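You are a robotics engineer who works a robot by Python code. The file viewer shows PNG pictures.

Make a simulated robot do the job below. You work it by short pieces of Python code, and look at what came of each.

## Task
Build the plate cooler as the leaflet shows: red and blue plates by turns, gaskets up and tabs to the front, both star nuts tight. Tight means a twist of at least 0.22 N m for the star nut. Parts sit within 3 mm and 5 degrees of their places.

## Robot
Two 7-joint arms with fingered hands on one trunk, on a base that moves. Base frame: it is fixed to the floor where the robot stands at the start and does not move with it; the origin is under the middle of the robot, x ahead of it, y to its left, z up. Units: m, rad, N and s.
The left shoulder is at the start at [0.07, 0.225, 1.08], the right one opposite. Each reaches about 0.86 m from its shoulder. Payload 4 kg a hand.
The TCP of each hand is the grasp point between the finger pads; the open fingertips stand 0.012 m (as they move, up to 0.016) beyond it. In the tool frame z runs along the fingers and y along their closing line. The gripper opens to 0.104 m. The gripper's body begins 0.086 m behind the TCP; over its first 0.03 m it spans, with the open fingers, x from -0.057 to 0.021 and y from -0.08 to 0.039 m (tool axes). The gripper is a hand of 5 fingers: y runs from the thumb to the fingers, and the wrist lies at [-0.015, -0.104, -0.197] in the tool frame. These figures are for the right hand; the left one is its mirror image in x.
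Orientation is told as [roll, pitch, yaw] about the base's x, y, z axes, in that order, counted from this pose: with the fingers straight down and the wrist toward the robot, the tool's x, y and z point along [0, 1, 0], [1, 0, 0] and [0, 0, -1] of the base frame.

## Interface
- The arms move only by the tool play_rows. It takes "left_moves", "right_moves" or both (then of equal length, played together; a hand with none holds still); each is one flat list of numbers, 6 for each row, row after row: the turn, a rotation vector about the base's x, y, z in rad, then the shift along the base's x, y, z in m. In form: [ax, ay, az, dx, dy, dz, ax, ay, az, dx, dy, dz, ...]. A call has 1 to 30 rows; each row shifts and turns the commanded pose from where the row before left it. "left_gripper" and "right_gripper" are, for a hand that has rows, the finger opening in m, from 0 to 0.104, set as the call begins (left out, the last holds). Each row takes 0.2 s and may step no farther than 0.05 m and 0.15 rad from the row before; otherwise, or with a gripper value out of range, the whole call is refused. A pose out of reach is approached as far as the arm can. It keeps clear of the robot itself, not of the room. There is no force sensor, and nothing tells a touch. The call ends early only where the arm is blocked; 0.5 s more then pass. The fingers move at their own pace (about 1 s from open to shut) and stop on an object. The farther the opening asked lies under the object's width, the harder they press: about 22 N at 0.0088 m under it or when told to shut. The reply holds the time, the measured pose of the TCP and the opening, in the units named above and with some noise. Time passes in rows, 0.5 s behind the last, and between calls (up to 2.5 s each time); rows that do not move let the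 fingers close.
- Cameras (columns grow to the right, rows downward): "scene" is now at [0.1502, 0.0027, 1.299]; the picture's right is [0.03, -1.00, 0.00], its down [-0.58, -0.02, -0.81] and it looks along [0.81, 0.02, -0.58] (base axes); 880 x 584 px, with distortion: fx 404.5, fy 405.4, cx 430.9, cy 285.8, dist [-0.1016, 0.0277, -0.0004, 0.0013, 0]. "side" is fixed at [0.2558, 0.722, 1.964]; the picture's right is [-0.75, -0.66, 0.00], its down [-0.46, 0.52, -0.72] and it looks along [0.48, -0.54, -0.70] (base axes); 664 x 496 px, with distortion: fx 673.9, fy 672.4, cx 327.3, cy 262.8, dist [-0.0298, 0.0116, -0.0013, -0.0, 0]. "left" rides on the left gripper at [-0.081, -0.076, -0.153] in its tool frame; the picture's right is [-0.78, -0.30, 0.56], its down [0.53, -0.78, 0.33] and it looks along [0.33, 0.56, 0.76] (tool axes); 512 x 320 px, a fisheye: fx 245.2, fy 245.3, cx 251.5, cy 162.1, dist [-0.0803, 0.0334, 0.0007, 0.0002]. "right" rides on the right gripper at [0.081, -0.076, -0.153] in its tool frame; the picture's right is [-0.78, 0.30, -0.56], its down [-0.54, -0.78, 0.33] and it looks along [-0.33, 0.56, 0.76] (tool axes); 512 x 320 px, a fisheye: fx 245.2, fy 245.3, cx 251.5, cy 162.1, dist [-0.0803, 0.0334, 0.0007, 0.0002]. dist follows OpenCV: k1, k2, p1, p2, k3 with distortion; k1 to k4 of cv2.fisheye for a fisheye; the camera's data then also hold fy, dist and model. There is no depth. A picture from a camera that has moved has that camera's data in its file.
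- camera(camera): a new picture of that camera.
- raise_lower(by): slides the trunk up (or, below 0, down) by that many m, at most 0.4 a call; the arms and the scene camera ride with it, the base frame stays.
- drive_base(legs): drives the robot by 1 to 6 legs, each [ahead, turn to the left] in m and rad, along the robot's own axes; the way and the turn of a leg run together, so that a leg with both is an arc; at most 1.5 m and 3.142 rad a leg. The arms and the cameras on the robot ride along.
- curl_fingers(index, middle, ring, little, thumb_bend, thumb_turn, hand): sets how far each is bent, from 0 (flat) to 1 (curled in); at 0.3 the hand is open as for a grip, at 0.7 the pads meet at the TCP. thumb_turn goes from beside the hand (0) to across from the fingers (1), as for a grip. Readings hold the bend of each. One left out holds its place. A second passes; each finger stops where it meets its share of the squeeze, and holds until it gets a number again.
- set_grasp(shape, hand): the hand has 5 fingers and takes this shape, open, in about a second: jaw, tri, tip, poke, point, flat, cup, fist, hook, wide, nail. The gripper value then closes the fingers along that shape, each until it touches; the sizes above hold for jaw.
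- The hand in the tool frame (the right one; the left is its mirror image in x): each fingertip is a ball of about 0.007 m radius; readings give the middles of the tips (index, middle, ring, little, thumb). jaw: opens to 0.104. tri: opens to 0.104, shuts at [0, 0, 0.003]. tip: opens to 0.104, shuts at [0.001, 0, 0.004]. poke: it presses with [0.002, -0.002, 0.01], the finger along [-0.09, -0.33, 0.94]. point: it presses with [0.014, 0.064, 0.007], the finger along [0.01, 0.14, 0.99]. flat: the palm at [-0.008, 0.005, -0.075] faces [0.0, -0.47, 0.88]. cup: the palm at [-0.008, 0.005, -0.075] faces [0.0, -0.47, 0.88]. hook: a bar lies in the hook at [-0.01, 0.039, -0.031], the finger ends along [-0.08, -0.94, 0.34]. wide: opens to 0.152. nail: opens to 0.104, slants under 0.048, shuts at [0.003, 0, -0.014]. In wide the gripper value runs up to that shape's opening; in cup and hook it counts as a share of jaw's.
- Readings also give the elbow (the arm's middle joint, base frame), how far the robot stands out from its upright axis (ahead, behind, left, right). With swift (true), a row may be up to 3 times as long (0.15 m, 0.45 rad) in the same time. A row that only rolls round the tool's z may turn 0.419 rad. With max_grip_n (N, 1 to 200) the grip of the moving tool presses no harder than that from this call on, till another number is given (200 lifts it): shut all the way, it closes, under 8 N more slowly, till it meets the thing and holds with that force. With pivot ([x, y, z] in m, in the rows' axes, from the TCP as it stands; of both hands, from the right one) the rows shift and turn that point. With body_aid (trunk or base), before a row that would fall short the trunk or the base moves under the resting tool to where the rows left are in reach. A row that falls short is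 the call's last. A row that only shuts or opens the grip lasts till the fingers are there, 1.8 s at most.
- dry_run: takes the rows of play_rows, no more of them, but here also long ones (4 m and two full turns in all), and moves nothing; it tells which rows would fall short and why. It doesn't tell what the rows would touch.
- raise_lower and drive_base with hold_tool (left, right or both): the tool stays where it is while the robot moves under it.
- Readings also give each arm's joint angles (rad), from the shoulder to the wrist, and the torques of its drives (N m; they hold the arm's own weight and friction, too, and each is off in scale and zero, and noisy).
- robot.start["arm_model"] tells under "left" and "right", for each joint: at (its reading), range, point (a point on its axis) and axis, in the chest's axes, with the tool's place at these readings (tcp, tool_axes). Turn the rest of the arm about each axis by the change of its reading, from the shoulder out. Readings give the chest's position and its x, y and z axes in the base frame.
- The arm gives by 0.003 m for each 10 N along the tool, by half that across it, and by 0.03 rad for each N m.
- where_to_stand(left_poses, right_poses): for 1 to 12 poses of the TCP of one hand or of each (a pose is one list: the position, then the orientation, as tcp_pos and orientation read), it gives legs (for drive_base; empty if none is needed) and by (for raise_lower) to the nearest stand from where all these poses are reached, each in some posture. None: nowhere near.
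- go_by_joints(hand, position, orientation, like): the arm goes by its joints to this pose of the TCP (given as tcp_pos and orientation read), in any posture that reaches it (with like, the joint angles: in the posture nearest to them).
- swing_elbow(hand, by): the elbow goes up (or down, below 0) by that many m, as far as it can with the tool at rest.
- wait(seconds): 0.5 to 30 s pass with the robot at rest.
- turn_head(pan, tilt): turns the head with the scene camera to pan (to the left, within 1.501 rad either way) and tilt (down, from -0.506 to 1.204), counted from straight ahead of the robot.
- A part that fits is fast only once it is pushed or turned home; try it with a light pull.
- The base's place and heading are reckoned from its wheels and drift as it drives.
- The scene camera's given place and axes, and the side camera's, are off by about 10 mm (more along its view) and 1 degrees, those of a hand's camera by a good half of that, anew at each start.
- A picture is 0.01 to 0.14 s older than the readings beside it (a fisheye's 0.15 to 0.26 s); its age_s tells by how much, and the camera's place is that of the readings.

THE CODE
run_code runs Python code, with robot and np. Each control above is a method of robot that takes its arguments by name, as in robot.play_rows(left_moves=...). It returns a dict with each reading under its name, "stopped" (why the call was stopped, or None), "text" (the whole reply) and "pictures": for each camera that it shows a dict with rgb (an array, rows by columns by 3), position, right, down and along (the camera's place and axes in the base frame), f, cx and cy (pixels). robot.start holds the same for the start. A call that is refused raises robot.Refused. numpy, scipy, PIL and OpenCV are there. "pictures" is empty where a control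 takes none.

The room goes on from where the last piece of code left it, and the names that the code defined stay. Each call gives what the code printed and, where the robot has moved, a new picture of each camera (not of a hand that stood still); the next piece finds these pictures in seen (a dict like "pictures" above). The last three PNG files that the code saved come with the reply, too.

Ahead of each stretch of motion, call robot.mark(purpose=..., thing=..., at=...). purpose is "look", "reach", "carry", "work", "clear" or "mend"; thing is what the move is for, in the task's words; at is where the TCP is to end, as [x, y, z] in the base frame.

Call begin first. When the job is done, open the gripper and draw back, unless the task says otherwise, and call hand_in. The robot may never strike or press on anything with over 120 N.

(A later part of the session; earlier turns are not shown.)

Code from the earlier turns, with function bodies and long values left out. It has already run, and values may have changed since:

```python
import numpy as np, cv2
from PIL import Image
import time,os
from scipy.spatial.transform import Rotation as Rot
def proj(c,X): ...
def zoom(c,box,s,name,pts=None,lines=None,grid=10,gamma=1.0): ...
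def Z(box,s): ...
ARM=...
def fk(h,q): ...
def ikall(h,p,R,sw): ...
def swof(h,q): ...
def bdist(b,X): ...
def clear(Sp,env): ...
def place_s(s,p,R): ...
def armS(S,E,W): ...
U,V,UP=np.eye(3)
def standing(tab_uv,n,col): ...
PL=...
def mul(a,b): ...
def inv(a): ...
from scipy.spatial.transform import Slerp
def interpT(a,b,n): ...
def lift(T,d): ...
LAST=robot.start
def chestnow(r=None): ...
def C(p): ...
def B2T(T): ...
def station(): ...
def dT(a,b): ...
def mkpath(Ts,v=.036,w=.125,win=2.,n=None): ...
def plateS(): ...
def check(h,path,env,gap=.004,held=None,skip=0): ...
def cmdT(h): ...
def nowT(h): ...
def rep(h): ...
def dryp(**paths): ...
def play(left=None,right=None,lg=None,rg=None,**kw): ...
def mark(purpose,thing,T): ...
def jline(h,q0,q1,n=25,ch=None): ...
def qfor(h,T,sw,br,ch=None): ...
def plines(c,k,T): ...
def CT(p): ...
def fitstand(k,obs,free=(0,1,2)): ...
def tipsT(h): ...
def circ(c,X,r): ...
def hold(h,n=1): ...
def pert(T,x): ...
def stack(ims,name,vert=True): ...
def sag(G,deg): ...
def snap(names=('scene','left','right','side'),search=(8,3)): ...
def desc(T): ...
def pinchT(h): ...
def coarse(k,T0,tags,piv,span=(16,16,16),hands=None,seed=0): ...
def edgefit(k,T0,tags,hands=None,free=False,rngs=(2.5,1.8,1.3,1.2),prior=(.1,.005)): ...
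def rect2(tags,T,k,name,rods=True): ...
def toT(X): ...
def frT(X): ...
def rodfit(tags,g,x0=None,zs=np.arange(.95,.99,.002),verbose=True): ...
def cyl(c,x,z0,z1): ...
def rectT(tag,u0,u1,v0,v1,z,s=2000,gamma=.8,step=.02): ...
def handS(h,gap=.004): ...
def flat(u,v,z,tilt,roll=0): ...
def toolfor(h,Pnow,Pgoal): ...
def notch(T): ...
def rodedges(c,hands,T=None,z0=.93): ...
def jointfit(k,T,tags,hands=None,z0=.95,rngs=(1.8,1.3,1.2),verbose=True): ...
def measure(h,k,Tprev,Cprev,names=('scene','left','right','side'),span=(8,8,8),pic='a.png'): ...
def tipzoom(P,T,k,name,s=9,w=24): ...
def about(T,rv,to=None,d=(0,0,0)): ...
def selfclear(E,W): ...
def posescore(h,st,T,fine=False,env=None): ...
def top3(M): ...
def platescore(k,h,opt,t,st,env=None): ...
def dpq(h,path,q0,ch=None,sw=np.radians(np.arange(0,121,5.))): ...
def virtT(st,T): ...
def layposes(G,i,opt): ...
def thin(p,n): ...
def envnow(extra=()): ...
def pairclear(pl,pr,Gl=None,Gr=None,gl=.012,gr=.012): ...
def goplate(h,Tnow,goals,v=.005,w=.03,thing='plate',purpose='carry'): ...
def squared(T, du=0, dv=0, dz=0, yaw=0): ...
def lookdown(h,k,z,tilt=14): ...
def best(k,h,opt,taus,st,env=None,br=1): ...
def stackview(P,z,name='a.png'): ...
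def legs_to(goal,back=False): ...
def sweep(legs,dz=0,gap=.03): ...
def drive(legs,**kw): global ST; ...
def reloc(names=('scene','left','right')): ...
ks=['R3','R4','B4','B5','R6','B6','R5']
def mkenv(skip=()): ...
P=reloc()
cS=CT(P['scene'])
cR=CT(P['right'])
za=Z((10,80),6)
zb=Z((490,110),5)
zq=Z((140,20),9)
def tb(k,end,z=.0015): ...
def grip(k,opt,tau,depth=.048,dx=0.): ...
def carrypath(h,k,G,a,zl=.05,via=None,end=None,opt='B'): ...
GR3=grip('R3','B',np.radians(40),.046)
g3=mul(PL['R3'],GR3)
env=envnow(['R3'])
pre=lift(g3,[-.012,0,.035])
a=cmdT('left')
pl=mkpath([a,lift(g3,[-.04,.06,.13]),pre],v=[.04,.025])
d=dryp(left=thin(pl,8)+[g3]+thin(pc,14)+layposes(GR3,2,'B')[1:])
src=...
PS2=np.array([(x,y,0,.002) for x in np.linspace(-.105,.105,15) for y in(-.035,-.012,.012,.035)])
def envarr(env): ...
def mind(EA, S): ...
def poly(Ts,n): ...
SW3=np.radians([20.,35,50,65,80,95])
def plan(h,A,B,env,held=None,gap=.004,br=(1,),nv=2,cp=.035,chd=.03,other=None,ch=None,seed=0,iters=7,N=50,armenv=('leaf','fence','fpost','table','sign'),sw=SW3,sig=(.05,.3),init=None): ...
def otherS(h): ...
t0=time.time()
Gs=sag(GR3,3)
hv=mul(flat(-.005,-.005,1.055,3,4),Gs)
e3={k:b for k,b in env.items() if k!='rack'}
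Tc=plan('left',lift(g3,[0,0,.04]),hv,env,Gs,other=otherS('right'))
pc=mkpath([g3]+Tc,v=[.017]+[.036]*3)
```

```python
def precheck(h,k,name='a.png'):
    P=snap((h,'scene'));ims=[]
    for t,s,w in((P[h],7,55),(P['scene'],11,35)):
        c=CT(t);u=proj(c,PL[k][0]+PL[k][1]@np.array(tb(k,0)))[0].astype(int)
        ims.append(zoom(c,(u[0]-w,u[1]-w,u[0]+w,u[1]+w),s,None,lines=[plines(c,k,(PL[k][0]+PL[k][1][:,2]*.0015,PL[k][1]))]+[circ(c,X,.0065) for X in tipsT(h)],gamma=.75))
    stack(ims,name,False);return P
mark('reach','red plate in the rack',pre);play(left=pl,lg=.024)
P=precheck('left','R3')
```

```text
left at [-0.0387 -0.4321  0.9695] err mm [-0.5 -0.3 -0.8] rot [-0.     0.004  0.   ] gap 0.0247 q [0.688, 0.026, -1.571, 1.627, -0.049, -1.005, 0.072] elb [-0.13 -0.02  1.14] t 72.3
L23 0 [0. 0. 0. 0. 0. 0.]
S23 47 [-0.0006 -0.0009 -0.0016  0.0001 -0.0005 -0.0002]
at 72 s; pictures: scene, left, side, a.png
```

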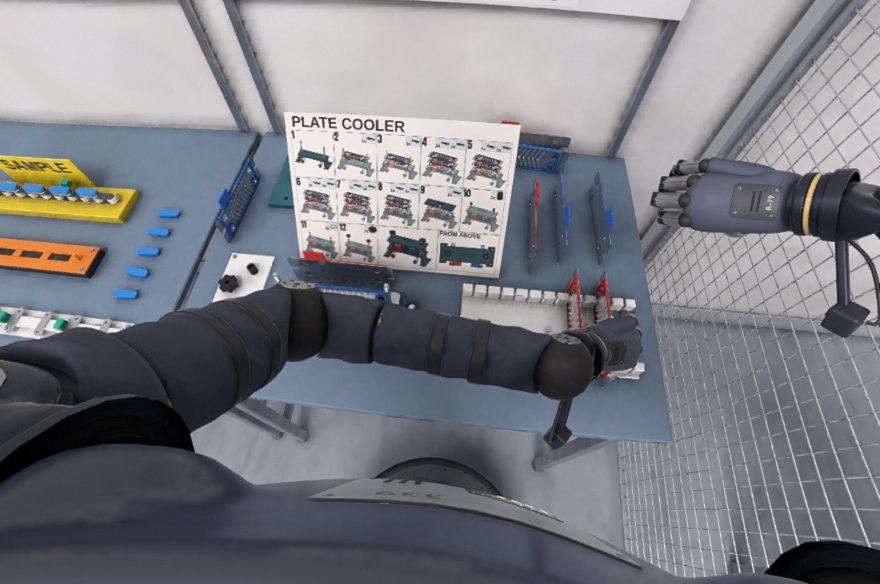

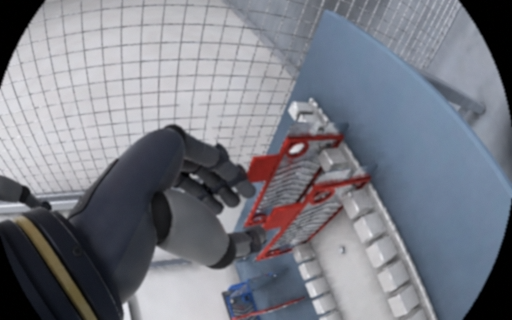

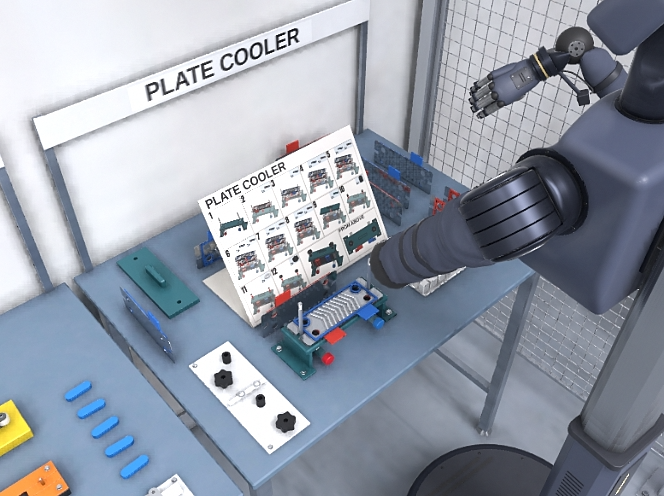

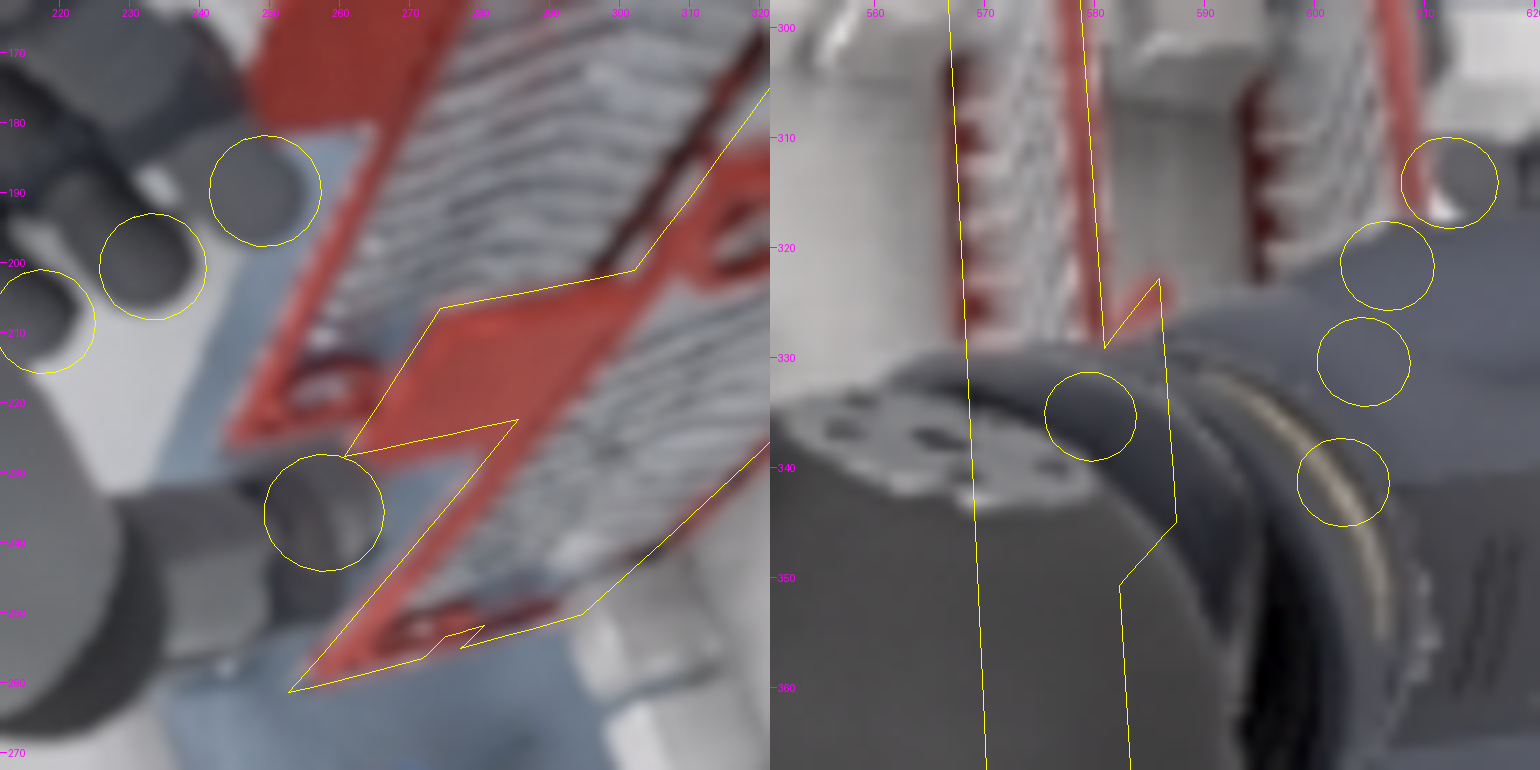

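```python
def pick(h,k,g,thing):
    mark('reach',thing,g);play(**{h:mkpath([cmdT(h),g],v=.018,win=1.5)})
    r=play(**{h:hold(h),h[0]+'g':0.});print(r[h+'_fingertips'])
pick('left','R3',g3,'red plate in the rack')
hv=mul(flat(0,-.015,1.075,3,4),Gs)
pc=mkpath([g3]+Tc[:-1]+[hv],v=[.015]+[.036]*3);d=dryp(left=pc);print(len(pc),check('left',pc,e3,.004,Gs,2),d)
assert d.startswith('every') and LAST['left_finger_gap']<.006
mark('carry','second red plate',hv);play(left=pc);print(LAST['left_fingertips'])
TR,P=measure('left','R3',mul(hv,inv(Gs)),hv,span=(20,20,16))
Gm=mul(inv(TR),nowT('left'));print('dev in tool',(Rot.from_matrix(Gm[1].T@GR3[1]).as_rotvec()*57.3).round(1),np.array(LAST['left_fingertips'])@Gm[1].T+Gm[0])
```

```text
left at [-0.0269 -0.432   0.9337] err mm [-0.7 -0.2 -1.6] rot [-0.     0.004  0.   ] gap 0.0247 q [0.656, 0.021, -1.576, 1.51, -0.089, -0.894, 0.087] elb [-0.14 -0.02  1.13] t 73.3
left at [-0.0274 -0.4306  0.935 ] err mm [-1.2  1.2 -0.3] rot [ 0.     0.001 -0.003] gap 0.0 q [0.658, 0.024, -1.578, 1.513, -0.089, -0.894, 0.087] elb [-0.14 -0.02  1.13] t 75.0
[[-0.0074, 0.0049, 0.0043], [0.0105, 0.0053, 0.0031], [0.0278, 0.0042, 0.0006], [0.0425, 0.0014, -0.0118], [-0.0017, -0.0078, 0.0036]]
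28 ((np.float64(0.0243), 'R4t', 3), (np.float64(0.0254), 'table', 3)) every row is in reach
left at [-0.0471  0.0304  1.0819] err mm [ 1.2 -1.3  0.4] rot [ 0.002  0.001 -0.001] gap 0.0 q [1.007, 1.676, -1.918, 2.419, -0.04, -0.34, -2.056] elb [-0.34  0.34  1.4 ] t 80.9
[[-0.0058, 0.0049, 0.0035], [0.0111, 0.0065, 0.0037], [0.0272, -0.0001, -0.0027], [0.0425, 0.0014, -0.0118], [-0.0011, -0.0076, 0.0024]]
S24 51 [-0.0007 -0.0006 -0.0013  0.0003 -0.0005 -0.0001]
L24 37 [-0.0051  0.0018 -0.0012  0.002  -0.0006 -0.0027]
R24 41 [ 0.0001 -0.0013 -0.0004 -0.0002 -0.0016 -0.0005]
edgefit [('S24', 111, 0.12), ('L24', 75, 0.25), ('D24', 83, 0.3)]  sd [0.0015 0.003  0.0016 0.0002 0.0001 0.0001]
joint [('S24', '102:0.06', '111:0.19', '17:0.15'), ('L24', '74:0.04', '76:0.20', '12:0.35'), ('R24', '82:0.04', '37:0.21', '17:0.11'), ('D24', '0:0.00', '85:0.10', '1:0.69')] sd [0.0018 0.0031 0.0019 0.0002 0.0002 0.0003]
plate (array([ 0.0115, -0.0042,  1.0653]), array([10.1,  8. , 14.7])) moved in hand [11.5 10.8 -9.7] [ 6.5  4.5 14.6]
  rod 1 in plate: along 100.0 across -13.0, plate above tip 78.5
  rod -1 in plate: along 85.5 across 33.4, plate above tip 48.3
dev in tool [ -4.8 -14.6   0.5] [[ 0.0503  0.0418 -0.0032]
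 [ 0.0402  0.0554 -0.0048]
 [ 0.0365  0.0726  0.0012]
 [ 0.035   0.0902 -0.0011]
 [ 0.0493  0.0469  0.0092]]
at 81 s; pictures: scene, left, side, a.png
```

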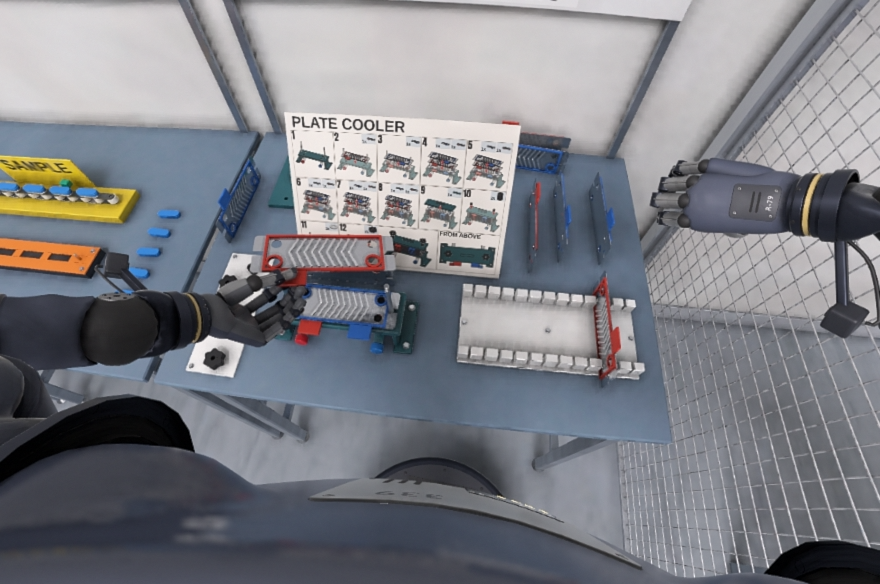

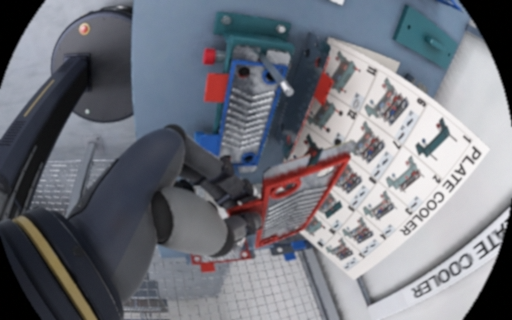

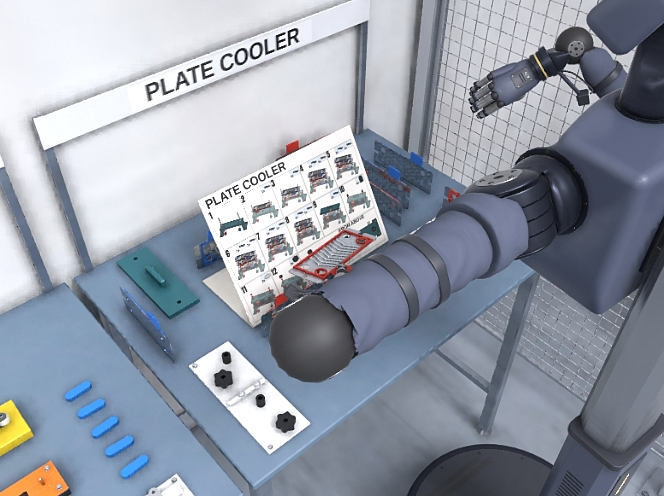

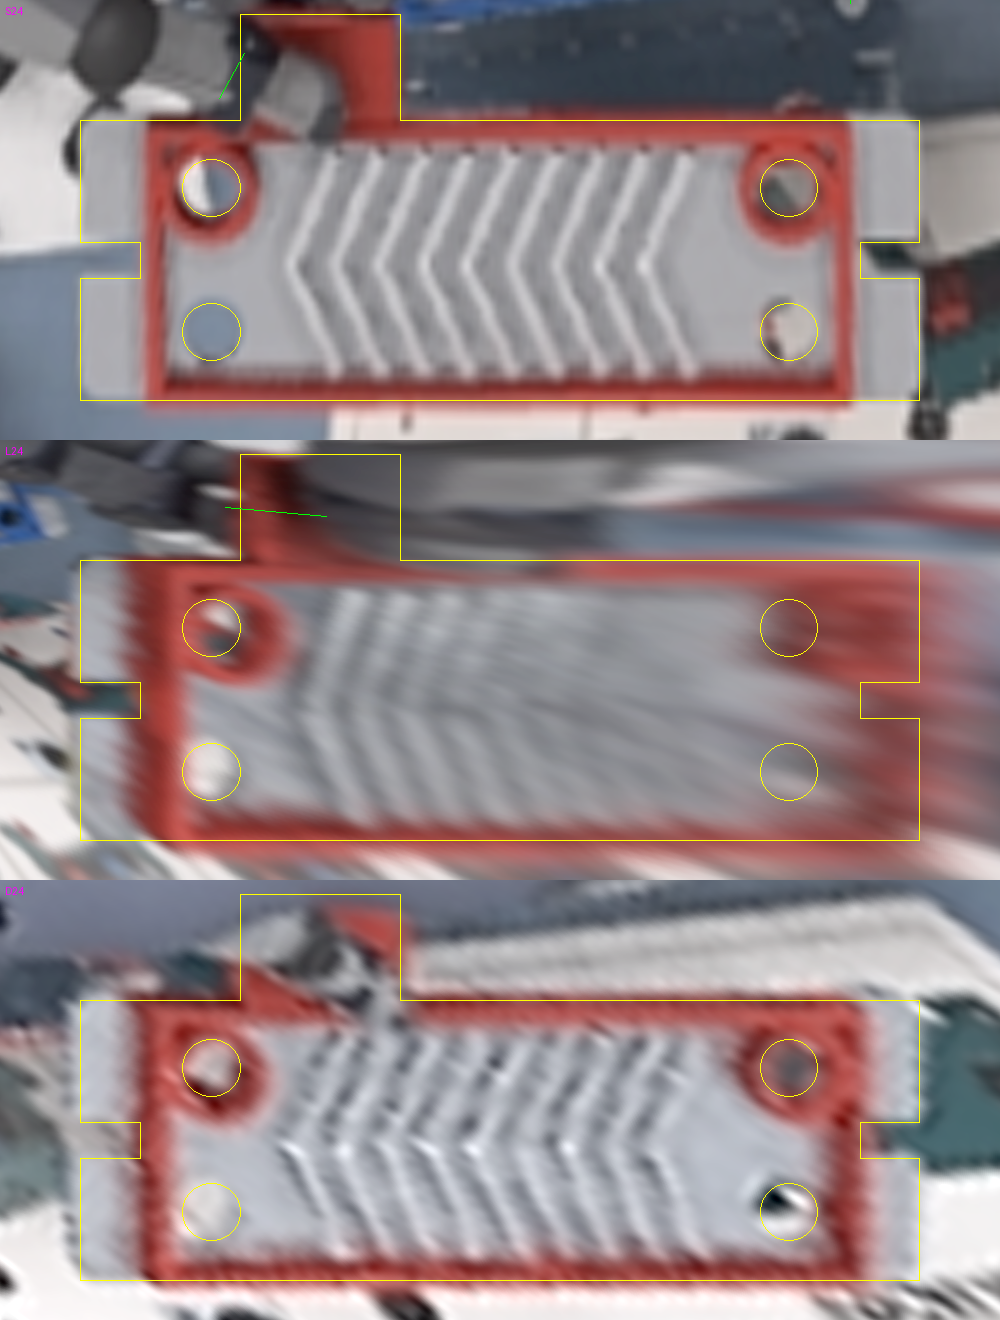

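```python
env=envnow(['R3']);a=cmdT('left');Gc=mul(inv(TR),a)
for tl in(12,16,20):
    print(tl,[(z,round(float(c[0])*1e3),c[1]) for z in(.95,.94,.93) for c in[clear(place_s(handS('left',.012),*mul(flat(0,0,z,tl,5),Gc)),env)]])
print(dryp(left=[a]+[mul(T,Gc) for T in(flat(0,0,1.026,2,7),flat(0,0,.98,2,7),flat(0,0,.935,16,5))]))
a=goplate('left',TR,[flat(-.0004,.0003,1.04,2,7),flat(-.0004,.0003,1.026,2,7)],v=[.015,.008],w=.07,thing='second red plate')
TR,P=measure('left','R3',TR,a,span=(6,6,6));tipzoom(P,TR,'R3','b.png')
```

```text
12 [(0.95, 15, 'tabR'), (0.94, 5, 'tabR'), (0.93, -5, 'tabR')]
16 [(0.95, 19, 'tabR'), (0.94, 9, 'tabR'), (0.93, -1, 'tabR')]
20 [(0.95, 23, 'tabR'), (0.94, 13, 'tabR'), (0.93, 3, 'tabR')]
every row is in reach
7 rows (np.float64(0.0799), 'tabR', 7) every row is in reach
left at [-0.0495  0.0512  1.0358] err mm [0.4 0.1 1.2] rot [-0.     0.003  0.003] gap 0.0 q [1.585, 1.63, -2.58, 2.101, 0.478, 0.138, -2.819] elb [-0.33  0.34  1.38] t 82.8
S25 51 [-0.0007 -0.0005 -0.0013  0.0006 -0.0006 -0.0002]
L25 39 [-0.0016  0.0006 -0.0019  0.003  -0.0001 -0.0012]
R25 40 [-0.     -0.001  -0.0009  0.0001 -0.0017 -0.0007]
edgefit [('S25', 103, 0.19), ('L25', 71, 0.16), ('D25', 68, 0.54)]  sd [0.0014 0.0036 0.0017 0.0001 0.0001 0.0001]
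joint [('S25', '102:0.04', '102:0.18', '0:0.00'), ('L25', '80:0.04', '72:0.11', '13:0.16'), ('R25', '80:0.04', '42:0.11', '18:0.20'), ('D25', '0:0.00', '69:0.19', '2:0.70')] sd [0.0018 0.0035 0.002  0.0002 0.0002 0.0003]
plate (array([-0.0007,  0.0029,  1.0239]), array([ 7.7,  2.4, -0.4])) moved in hand [-0.3  2.6 -2.1] [ 0.7  0.4 -0.5]
  rod 1 in plate: along 92.3 across 0.2, plate above tip 31.8
  rod -1 in plate: along 98.2 across -1.6, plate above tip 6.2
at 83 s; pictures: scene, left, side, a.png, b.png
```

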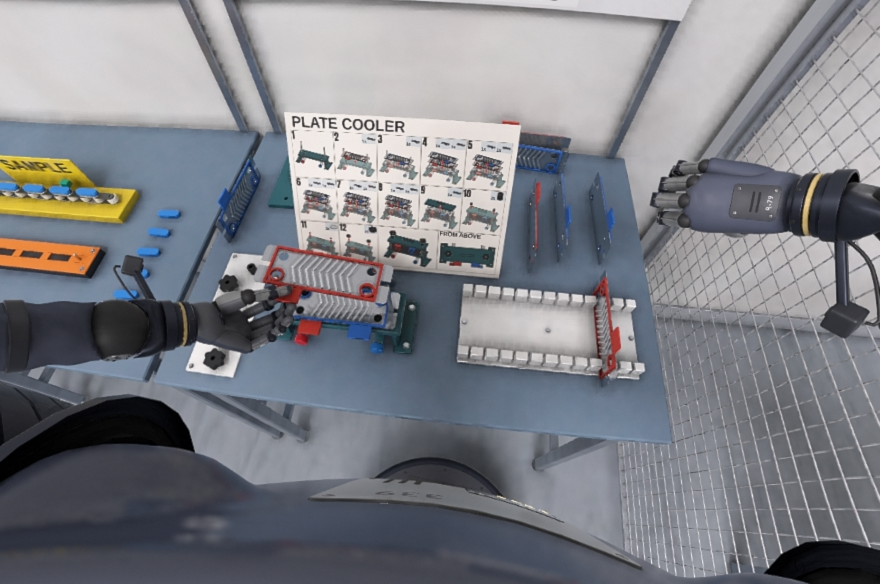

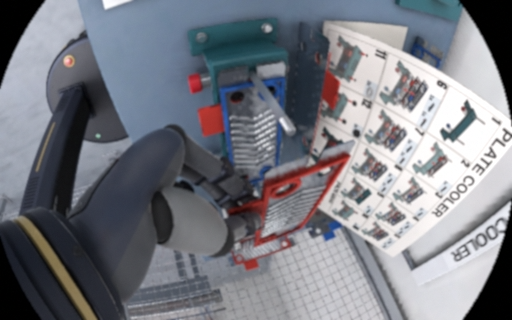

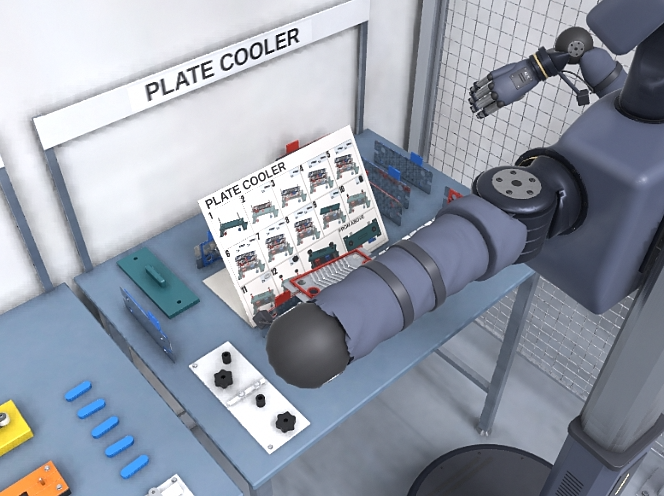

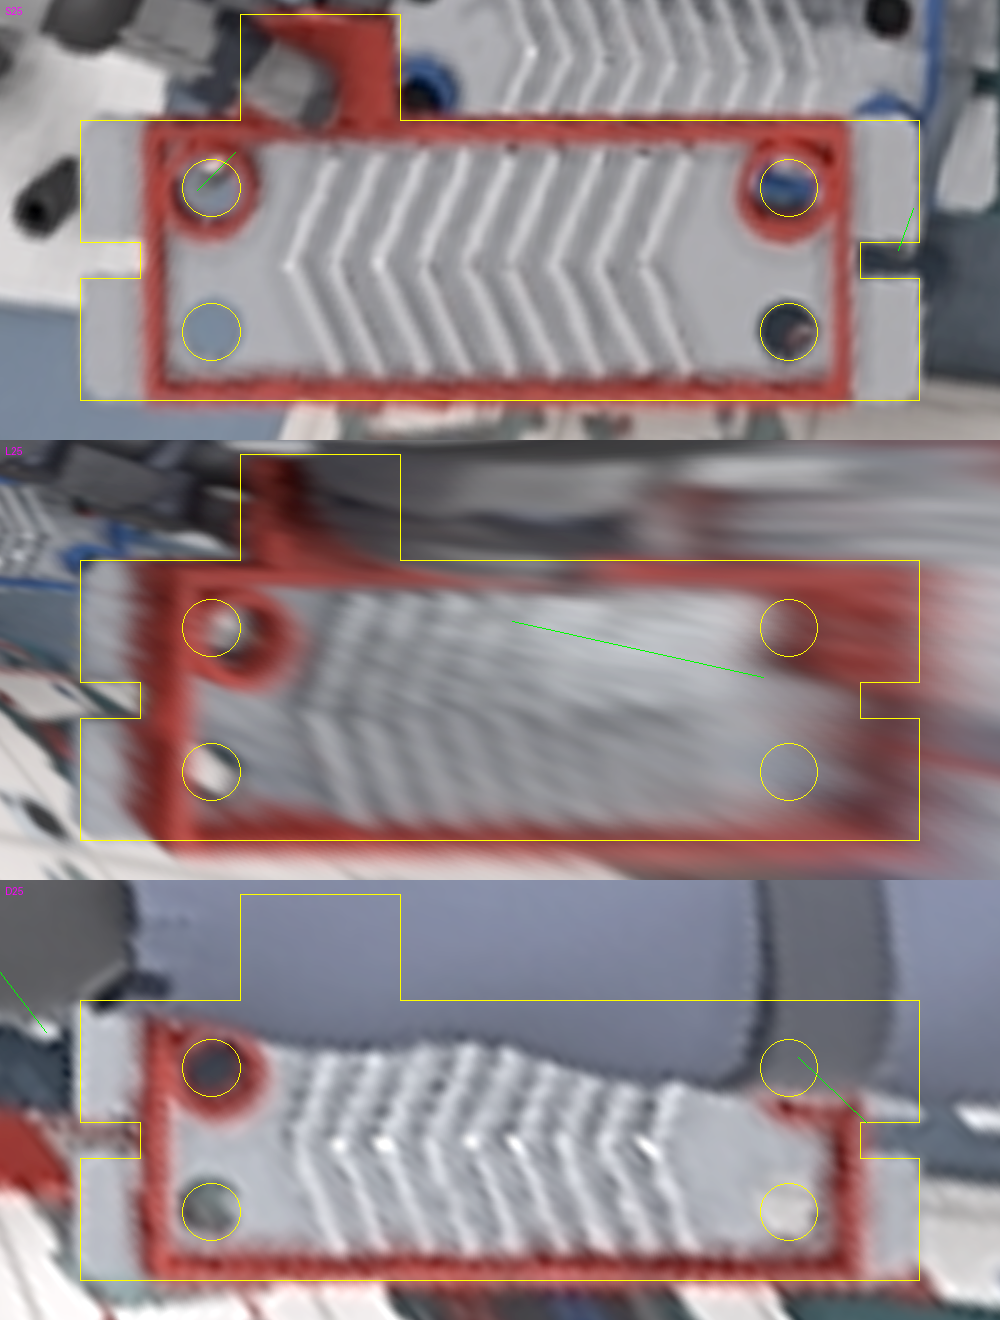

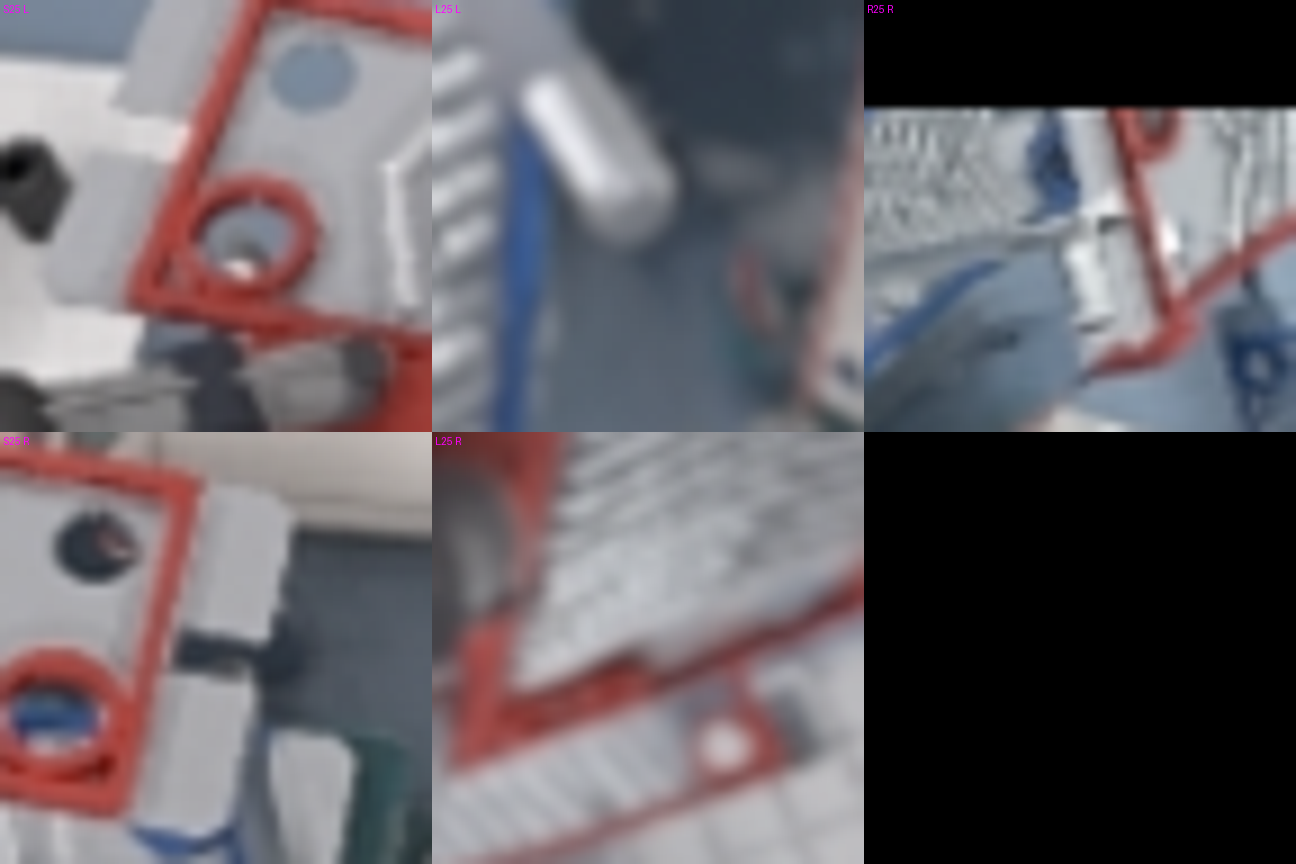

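```python
a=goplate('left',TR,[squared(TR,-.0004,.0003,-.002),squared(TR,-.0004,.0003,-.012)],v=.004,w=.02,thing='second red plate')
TR,P=measure('left','R3',TR,a,span=(4,4,4),pic=None);tipzoom(P,TR,'R3','b.png')
```

```text
5 rows (np.float64(0.0679), 'tabR', 5) left hand would fall short: row 3 (row 3: joint 3, 7 at its end (1 is at the shoulder); short by 0.005 m and 0.0 rad; another posture of the arm reaches the last pose; with body_aid the robot looks for a place from which the rows are in reach)
Traceback (most recent call last):
  File "code61", line 2, in <module>
    a=goplate('left',TR,[squared(TR,-.0004,.0003,-.002),squared(TR,-.0004,.0003,-.012)],v=.004,w=.02,thing='second red plate')
  File "code44", line 5, in goplate
    assert d.startswith('every') and c[0]>.003
           ^^^^^^^^^^^^^^^^^^^^^^^^^^^^^^^^^^^
AssertionError
at 83 s; pictures: scene, side
```

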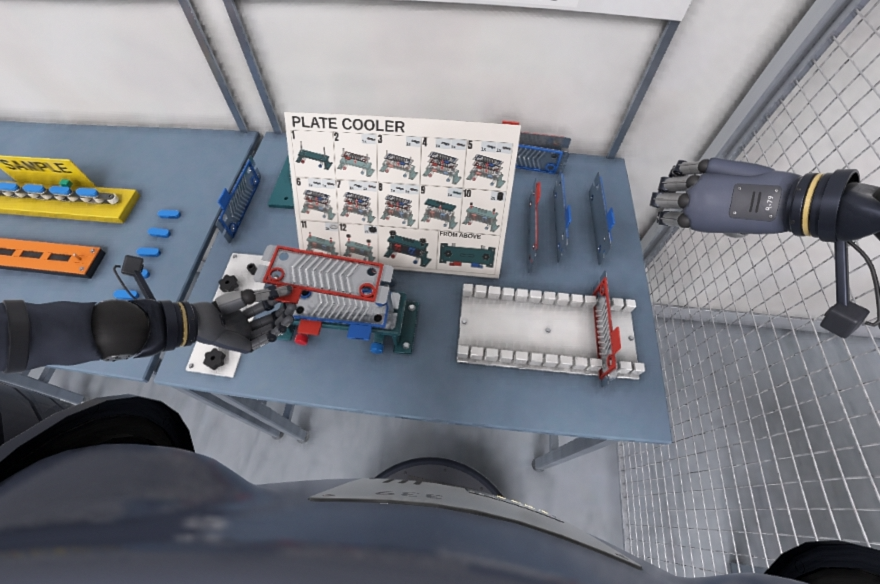

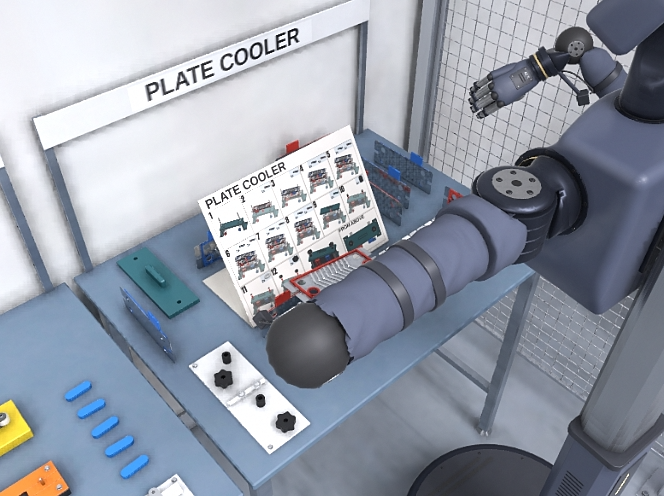

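```python
def postures(h,T,sws=range(0,131,10),ch=None):
    ch=B2T(chestnow()) if ch is None else ch;Q,M,E,W=ikall(h,*mul(inv(ch),T),np.radians(list(sws)))
    for i,s in enumerate(sws): print(s,Q[0,i].round(2),'|',Q[1,i,4:].round(2),M[:,i].round(2),(ch[0]+ch[1]@E[i]).round(2))
print(np.degrees(swof('left',LAST['left_joint angles'])))
postures('left',cmdT('left'))
Gc=mul(inv(TR),cmdT('left'));print();postures('left',mul(flat(0,0,.935,16,5),Gc),range(0,131,20))
```

```text
113.64165733447818
0 [-0.3  -0.01  0.75  2.1  -2.04  1.7  -1.36] | [ 1.11 -1.7   1.78] [0.31 0.31] [-0.43  0.03  1.08]
10 [-0.4   0.1   0.66  2.1  -1.95  1.56 -1.3 ] | [ 1.19 -1.56  1.84] [0.42 0.42] [-0.45  0.06  1.09]
20 [-0.49  0.22  0.58  2.1  -1.88  1.41 -1.25] | [ 1.26 -1.41  1.89] [0.42 0.42] [-0.47  0.1   1.1 ]
30 [-0.56  0.35  0.51  2.1  -1.81  1.26 -1.2 ] | [ 1.33 -1.26  1.94] [0.42 0.42] [-0.48  0.14  1.13]
40 [-0.64  0.48  0.44  2.1  -1.74  1.11 -1.17] | [ 1.4  -1.11  1.97] [0.42 0.42] [-0.49  0.18  1.15]
50 [-0.71  0.61  0.38  2.1  -1.67  0.96 -1.15] | [ 1.47 -0.96  1.99] [0.42 0.42] [-0.49  0.22  1.18]
60 [-0.77  0.75  0.33  2.1  -1.6   0.8  -1.13] | [ 1.54 -0.8   2.01] [0.38 0.38] [-0.48  0.25  1.21]
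70 [-0.84  0.89  0.28  2.1  -1.52  0.65 -1.14] | [ 1.62 -0.65  2.01] [0.32 0.32] [-0.46  0.28  1.24]
80 [-0.9   1.03  0.24  2.1  -1.42  0.49 -1.17] | [ 1.73 -0.49  1.98] [0.25 0.25] [-0.44  0.3   1.28]
90 [-0.97  1.17  0.21  2.1  -1.25  0.34 -1.25] | [ 1.89 -0.34  1.89] [0.18 0.18] [-0.41  0.32  1.31]
100 [-1.07  1.32  0.21  2.1  -0.91  0.2  -1.53] | [ 2.23 -0.2   1.62] [0.08 0.08] [-0.38  0.33  1.34]
110 [-1.28  1.46  0.32  2.1   0.03  0.13 -2.4 ] | [-3.11 -0.13  0.74] [-0.13 -0.25] [-0.34  0.34  1.37]
120 [-0.38  1.62 -0.68  2.1   0.94  0.21  3.04] | [-2.2  -0.21 -0.1 ] [-0.04  0.42] [-0.3   0.34  1.39]
130 [-0.93  1.76 -0.23  2.1   1.26  0.35  2.79] | [-1.88 -0.35 -0.35] [0.21 0.23] [-0.26  0.33  1.41]

0 [-0.27  0.01  0.66  1.89 -2.16  1.68 -1.29] | [ 0.99 -1.68  1.85] [0.33 0.33] [-0.42  0.03  1.07]
20 [-0.42  0.25  0.46  1.89 -1.96  1.42 -1.15] | [ 1.18 -1.42  1.99] [0.58 0.58] [-0.45  0.11  1.1 ]
40 [-0.53  0.5   0.28  1.89 -1.8   1.15 -1.06] | [ 1.35 -1.15  2.08] [0.62 0.62] [-0.46  0.18  1.14]
60 [-0.59  0.77  0.11  1.89 -1.63  0.86 -1.01] | [ 1.51 -0.86  2.13] [0.56 0.56] [-0.44  0.25  1.19]
80 [-0.59  1.04 -0.11  1.89 -1.42  0.57 -1.04] | [ 1.73 -0.57  2.11] [0.56 0.56] [-0.4   0.3   1.24]
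100 [-0.37  1.3  -0.54  1.89 -0.99  0.3  -1.28] | [ 2.15 -0.3   1.86] [0.63 0.63] [-0.34  0.33  1.3 ]
120 [ 0.93  1.4  -2.04  1.89  0.39  0.19 -2.5 ] | [-2.75 -0.19  0.64] [0.5  0.11] [-0.26  0.33  1.34]
at 83 s; pictures: none, as the robot has not moved
```

```python
def views(names=('scene','side','left','right'),name='v.png'):
    ims={n:Image.fromarray(robot.camera(camera=n)['pictures'][n]['rgb']) for n in names}
    W=sum(ims[n].width for n in names[:2]);o=Image.new('RGB',(W,584+(320 if len(names)>2 else 0)));x=0
    for n in names[:2]: o.paste(ims[n],(x,0));x+=ims[n].width
    x=0
    for n in names[2:]: o.paste(ims[n],(x,584));x+=ims[n].width
    o.save(name)
views()
rep('left');rep('right');print(station());print(desc(TR));notch(TR)
```

```text
left at [-0.0495  0.0512  1.0358] err mm [0.4 0.1 1.2] rot [-0.     0.003  0.003] gap 0.0 q [1.585, 1.63, -2.58, 2.101, 0.478, 0.138, -2.819] elb [-0.33  0.34  1.38] t 82.8
right at [ 0.0485 -0.4751  1.1797] err mm [0.5 0.6 0.3] rot [ 0.     0.    -0.001] gap 0.0112 q [0.283, 0.763, -0.052, 2.131, 1.316, -1.332, -1.302] elb [-0.31 -0.67  1.17] t 82.8
(np.float64(-0.4310913617168905), np.float64(-0.20947673495748753), np.float64(-0.07854920595211466), np.float64(1.3949797223778333))
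(array([-0.0007,  0.0029,  1.0239]), array([ 7.7,  2.4, -0.4]))
  rod 1 in plate: along 92.3 across 0.2, plate above tip 31.8
  rod -1 in plate: along 98.2 across -1.6, plate above tip 6.2
at 83 s; pictures: v.png
```

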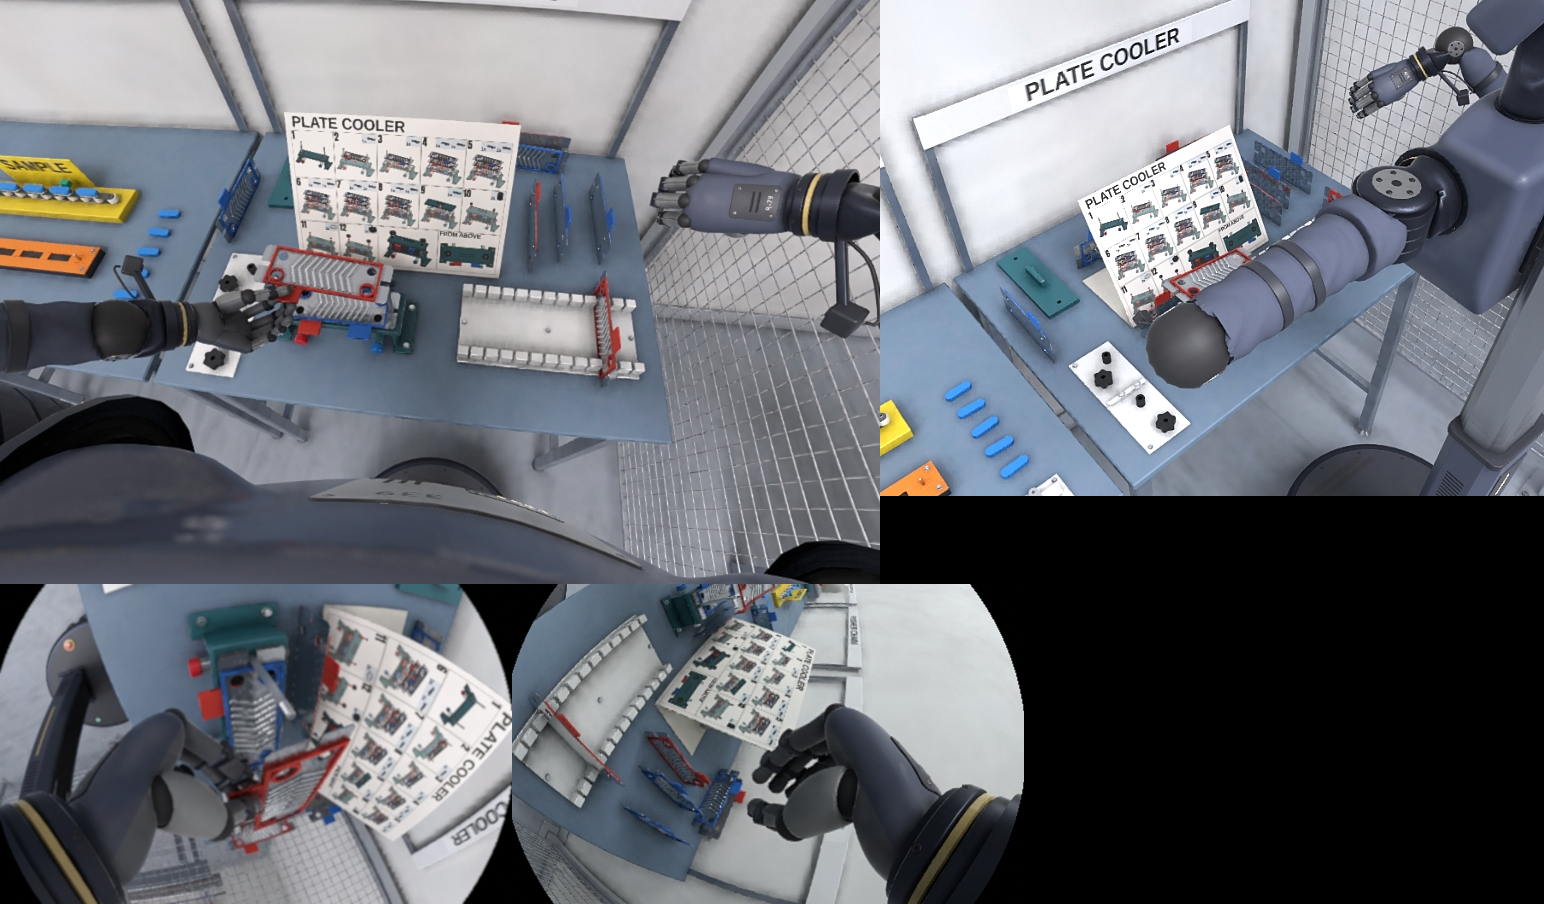

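```python
T=cmdT('left');postures('left',T,range(50,141,4))
print(np.degrees(swof('left',LAST['left_joint angles'])))
for d in([0,0,-.01],[0,0,-.04],[0,0,.02],[0,-.003,0],[0,.01,0],[-.01,0,0],[0.01,0,0]):
    print(d,dryp(left=[T,lift(T,d)]))
```

```text
50 [-0.71  0.61  0.38  2.1  -1.67  0.96 -1.15] | [ 1.47 -0.96  1.99] [0.42 0.42] [-0.49  0.22  1.18]
54 [-0.73  0.67  0.36  2.1  -1.65  0.9  -1.14] | [ 1.5 -0.9  2. ] [0.42 0.42] [-0.48  0.23  1.19]
58 [-0.76  0.72  0.34  2.1  -1.62  0.83 -1.14] | [ 1.53 -0.83  2.01] [0.39 0.39] [-0.48  0.24  1.21]
62 [-0.78  0.78  0.32  2.1  -1.59  0.77 -1.13] | [ 1.56 -0.77  2.01] [0.37 0.37] [-0.47  0.26  1.22]
66 [-0.81  0.83  0.3   2.1  -1.55  0.71 -1.13] | [ 1.59 -0.71  2.01] [0.34 0.34] [-0.47  0.27  1.23]
70 [-0.84  0.89  0.28  2.1  -1.52  0.65 -1.14] | [ 1.62 -0.65  2.01] [0.32 0.32] [-0.46  0.28  1.24]
74 [-0.86  0.95  0.26  2.1  -1.48  0.58 -1.14] | [ 1.66 -0.59  2.  ] [0.29 0.29] [-0.45  0.29  1.26]
78 [-0.89  1.    0.25  2.1  -1.44  0.52 -1.16] | [ 1.7  -0.52  1.99] [0.26 0.26] [-0.44  0.3   1.27]
82 [-0.91  1.06  0.23  2.1  -1.39  0.46 -1.18] | [ 1.75 -0.46  1.96] [0.24 0.24] [-0.43  0.31  1.28]
86 [-0.94  1.12  0.22  2.1  -1.33  0.4  -1.21] | [ 1.81 -0.4   1.93] [0.21 0.21] [-0.42  0.31  1.3 ]
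90 [-0.97  1.17  0.21  2.1  -1.25  0.34 -1.25] | [ 1.89 -0.34  1.89] [0.18 0.18] [-0.41  0.32  1.31]
94 [-1.01  1.23  0.2   2.1  -1.15  0.28 -1.33] | [ 1.99 -0.28  1.81] [0.14 0.14] [-0.4   0.33  1.32]
98 [-1.05  1.29  0.2   2.1  -1.01  0.23 -1.44] | [ 2.13 -0.23  1.7 ] [0.11 0.11] [-0.38  0.33  1.33]
102 [-1.09  1.35  0.21  2.1  -0.79  0.18 -1.63] | [ 2.35 -0.18  1.51] [0.06 0.06] [-0.37  0.34  1.35]
106 [-1.16  1.4   0.24  2.1  -0.45  0.14 -1.95] | [ 2.7  -0.14  1.19] [-0.01 -0.01] [-0.36  0.34  1.36]
110 [-1.28  1.46  0.32  2.1   0.03  0.13 -2.4 ] | [-3.11 -0.13  0.74] [-0.13 -0.25] [-0.34  0.34  1.37]
114 [ 1.55  1.63 -2.55  2.1   0.5   0.15 -2.84] | [-2.64 -0.15  0.3 ] [0.02 0.02] [-0.33  0.34  1.38]
118 [ 0.21  1.6  -1.25  2.1   0.82  0.19 -3.14] | [-2.32 -0.19  0.  ] [-0.14  0.42] [-0.31  0.34  1.39]
122 [-0.63  1.65 -0.45  2.1   1.03  0.24  2.97] | [-2.11 -0.24 -0.17] [0.03 0.42] [-0.29  0.34  1.4 ]
126 [-0.83  1.7  -0.28  2.1   1.17  0.29  2.86] | [-1.97 -0.29 -0.28] [0.14 0.32] [-0.28  0.33  1.41]
130 [-0.93  1.76 -0.23  2.1   1.26  0.35  2.79] | [-1.88 -0.35 -0.35] [0.21 0.23] [-0.26  0.33  1.41]
134 [-0.99  1.82 -0.21  2.1   1.34  0.41  2.75] | [-1.8  -0.41 -0.4 ] [0.17 0.17] [-0.24  0.32  1.42]
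138 [-1.03  1.87 -0.2   2.1   1.4   0.47  2.72] | [-1.74 -0.47 -0.43] [0.12 0.12] [-0.23  0.32  1.43]
113.64165733447818
[0, 0, -0.01] every row is in reach
[0, 0, -0.04] left hand would fall short: row 1 (row 1: joint 3, 7 at its end (1 is at the shoulder); short by 0.031 m and 0.0 rad; another posture of the arm reaches the last pose; with body_aid the robot looks for a place from which the rows are in reach)
[0, 0, 0.02] every row is in reach
[0, -0.003, 0] every row is in reach
[0, 0.01, 0] every row is in reach
[-0.01, 0, 0] every row is in reach
[0.01, 0, 0] every row is in reach
at 83 s; pictures: scene, side
```

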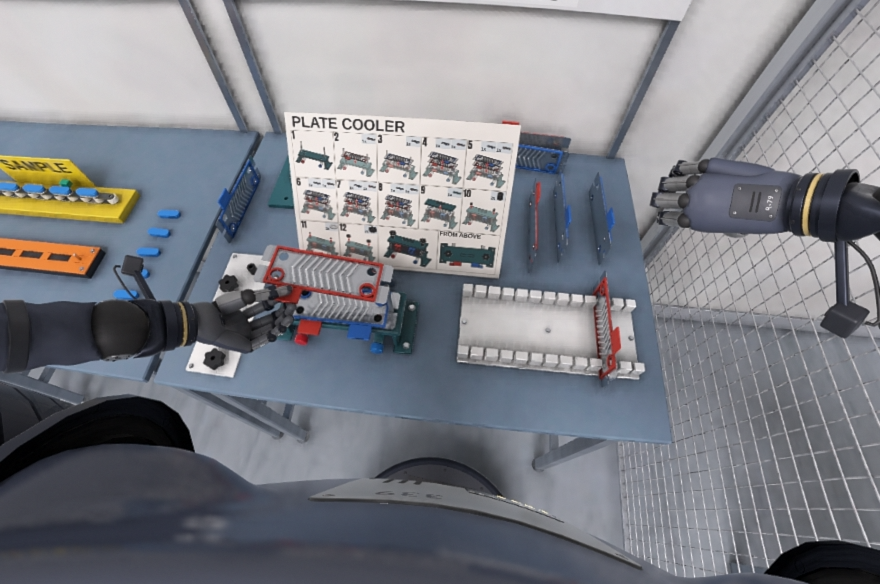

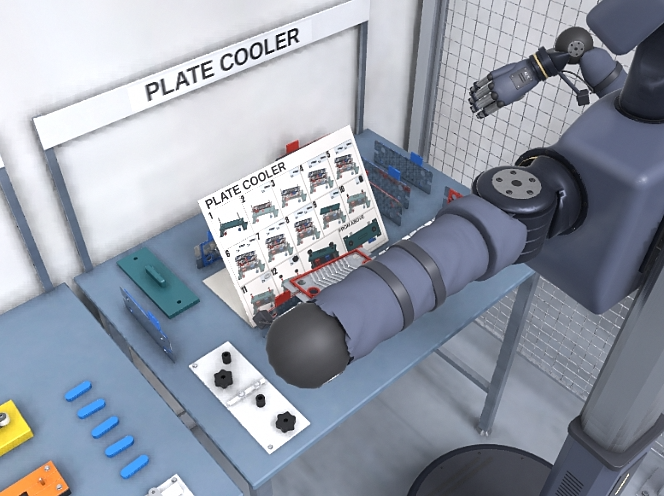

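```python
env=envnow(['R3'])
T=cmdT('left');Gm=mul(inv(TR),T)
q0=np.array(LAST['left_joint angles'])
print(dryp(left=[T,lift(T,[0,0,.05])]))
for dz in(0,.02):
  for sw in(50,65,80,90):
    for br in(0,1):
        q1,m=qfor('left',lift(T,[0,0,dz]),sw,br);p,arm=jline('left',q0,q1)
        Pl=np.array([place_s(plateS(),*mul(x,inv(Gm)))[:,:3] for x in p]);d=np.array([x[0]-T[0] for x in p])
        print(dz,sw,br,q1.round(2),check('left',p,env,.004,Gm),'minz',Pl[...,2].min().round(3),'dev',d.min(0).round(3),d.max(0).round(3),'rot',round(max(dT(x,T)[1] for x in p),2))
```

```text
every row is in reach
0 50 0 [-0.71  0.61  0.38  2.1  -1.67  0.96 -1.15] ((np.float64(0.0433), 'rodL', 1), (np.float64(0.0085), 'rodR', 24)) minz 1.008 dev [-0.028 -0.236 -0.   ] [0.019 0.    0.132] rot 0.91
0 50 1 [-0.71  0.61  0.38  2.1   1.47 -0.96  1.99] ((np.float64(-0.0084), 'rodR', 12), (np.float64(-0.0206), 'stand', 11)) minz 0.838 dev [ 0.    -0.175 -0.043] [0.067 0.001 0.013] rot 3.07
0 65 0 [-0.8   0.82  0.3   2.1  -1.56  0.72 -1.13] ((np.float64(0.0433), 'rodL', 1), (np.float64(0.0085), 'rodR', 24)) minz 1.008 dev [-0.015 -0.199 -0.   ] [0.011 0.    0.089] rot 0.69
0 65 1 [-0.8   0.82  0.3   2.1   1.58 -0.72  2.01] ((np.float64(0.0124), 'rodR', 14), (np.float64(-0.0325), 'stand', 12)) minz 0.819 dev [-0.006 -0.145 -0.057] [0.052 0.003 0.003] rot 3.13
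0 80 0 [-0.9   1.03  0.24  2.1  -1.42  0.49 -1.17] ((np.float64(0.044), 'rodL', 1), (np.float64(0.0085), 'rodR', 24)) minz 1.008 dev [-0.005 -0.151 -0.   ] [0.008 0.    0.049] rot 0.48
0 80 1 [-0.9   1.03  0.24  2.1   1.73 -0.49  1.98] ((np.float64(0.0148), 'rodL', 6), (np.float64(-0.0322), 'stand', 10)) minz 0.808 dev [-0.024 -0.11  -0.065] [0.038 0.01  0.   ] rot 3.05
0 90 0 [-0.97  1.17  0.21  2.1  -1.25  0.34 -1.25] ((np.float64(0.0441), 'rodL', 24), (np.float64(0.0085), 'rodR', 24)) minz 1.008 dev [-0.001 -0.113 -0.   ] [0.006 0.    0.026] rot 0.33
0 90 1 [-0.97  1.17  0.21  2.1   1.89 -0.34  1.89] ((np.float64(0.013), 'rodL', 6), (np.float64(-0.0322), 'stand', 11)) minz 0.804 dev [-0.034 -0.085 -0.067] [0.031 0.017 0.   ] rot 3.01
0.02 50 0 [-0.72  0.62  0.42  2.15 -1.67  0.99 -1.09] ((np.float64(0.044), 'rodL', 1), (np.float64(0.015), 'rodR', 1)) minz 1.008 dev [-0.034 -0.237 -0.   ] [0.016 0.    0.146] rot 0.93
0.02 50 1 [-0.72  0.62  0.42  2.15  1.47 -0.99  2.05] ((np.float64(-0.0078), 'rodR', 12), (np.float64(-0.0162), 'stand', 11)) minz 0.849 dev [ 0.    -0.177 -0.036] [0.066 0.    0.031] rot 3.08
0.02 65 0 [-0.83  0.83  0.36  2.15 -1.57  0.75 -1.08] ((np.float64(0.0438), 'rodL', 1), (np.float64(0.0124), 'rodR', 1)) minz 1.008 dev [-0.019 -0.202 -0.   ] [0.011 0.    0.103] rot 0.71
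0.02 65 1 [-0.83  0.83  0.36  2.15  1.57 -0.75  2.06] ((np.float64(0.0103), 'rodR', 14), (np.float64(-0.0322), 'stand', 11)) minz 0.83 dev [-0.007 -0.147 -0.049] [0.051 0.002 0.021] rot 3.11
0.02 80 0 [-0.96  1.04  0.33  2.15 -1.43  0.51 -1.11] ((np.float64(0.0443), 'rodL', 1), (np.float64(0.0107), 'rodR', 1)) minz 1.008 dev [-0.008 -0.156 -0.   ] [0.008 0.    0.063] rot 0.5
0.02 80 1 [-0.96  1.04  0.33  2.15  1.71 -0.51  2.03] ((np.float64(0.0195), 'rodL', 6), (np.float64(-0.0325), 'stand', 13)) minz 0.819 dev [-0.025 -0.113 -0.057] [0.038 0.007 0.02 ] rot 3.04
0.02 90 0 [-1.07  1.18  0.34  2.15 -1.29  0.36 -1.19] ((np.float64(0.045), 'rodL', 1), (np.float64(0.0093), 'rodR', 1)) minz 1.008 dev [-0.003 -0.12  -0.   ] [0.005 0.    0.04 ] rot 0.35
0.02 90 1 [-1.07  1.18  0.34  2.15  1.86 -0.36  1.96] ((np.float64(0.0161), 'rodL', 6), (np.float64(-0.0324), 'stand', 11)) minz 0.815 dev [-0.034 -0.089 -0.059] [0.031 0.014 0.02 ] rot 3.02
at 83 s; pictures: scene, side
```

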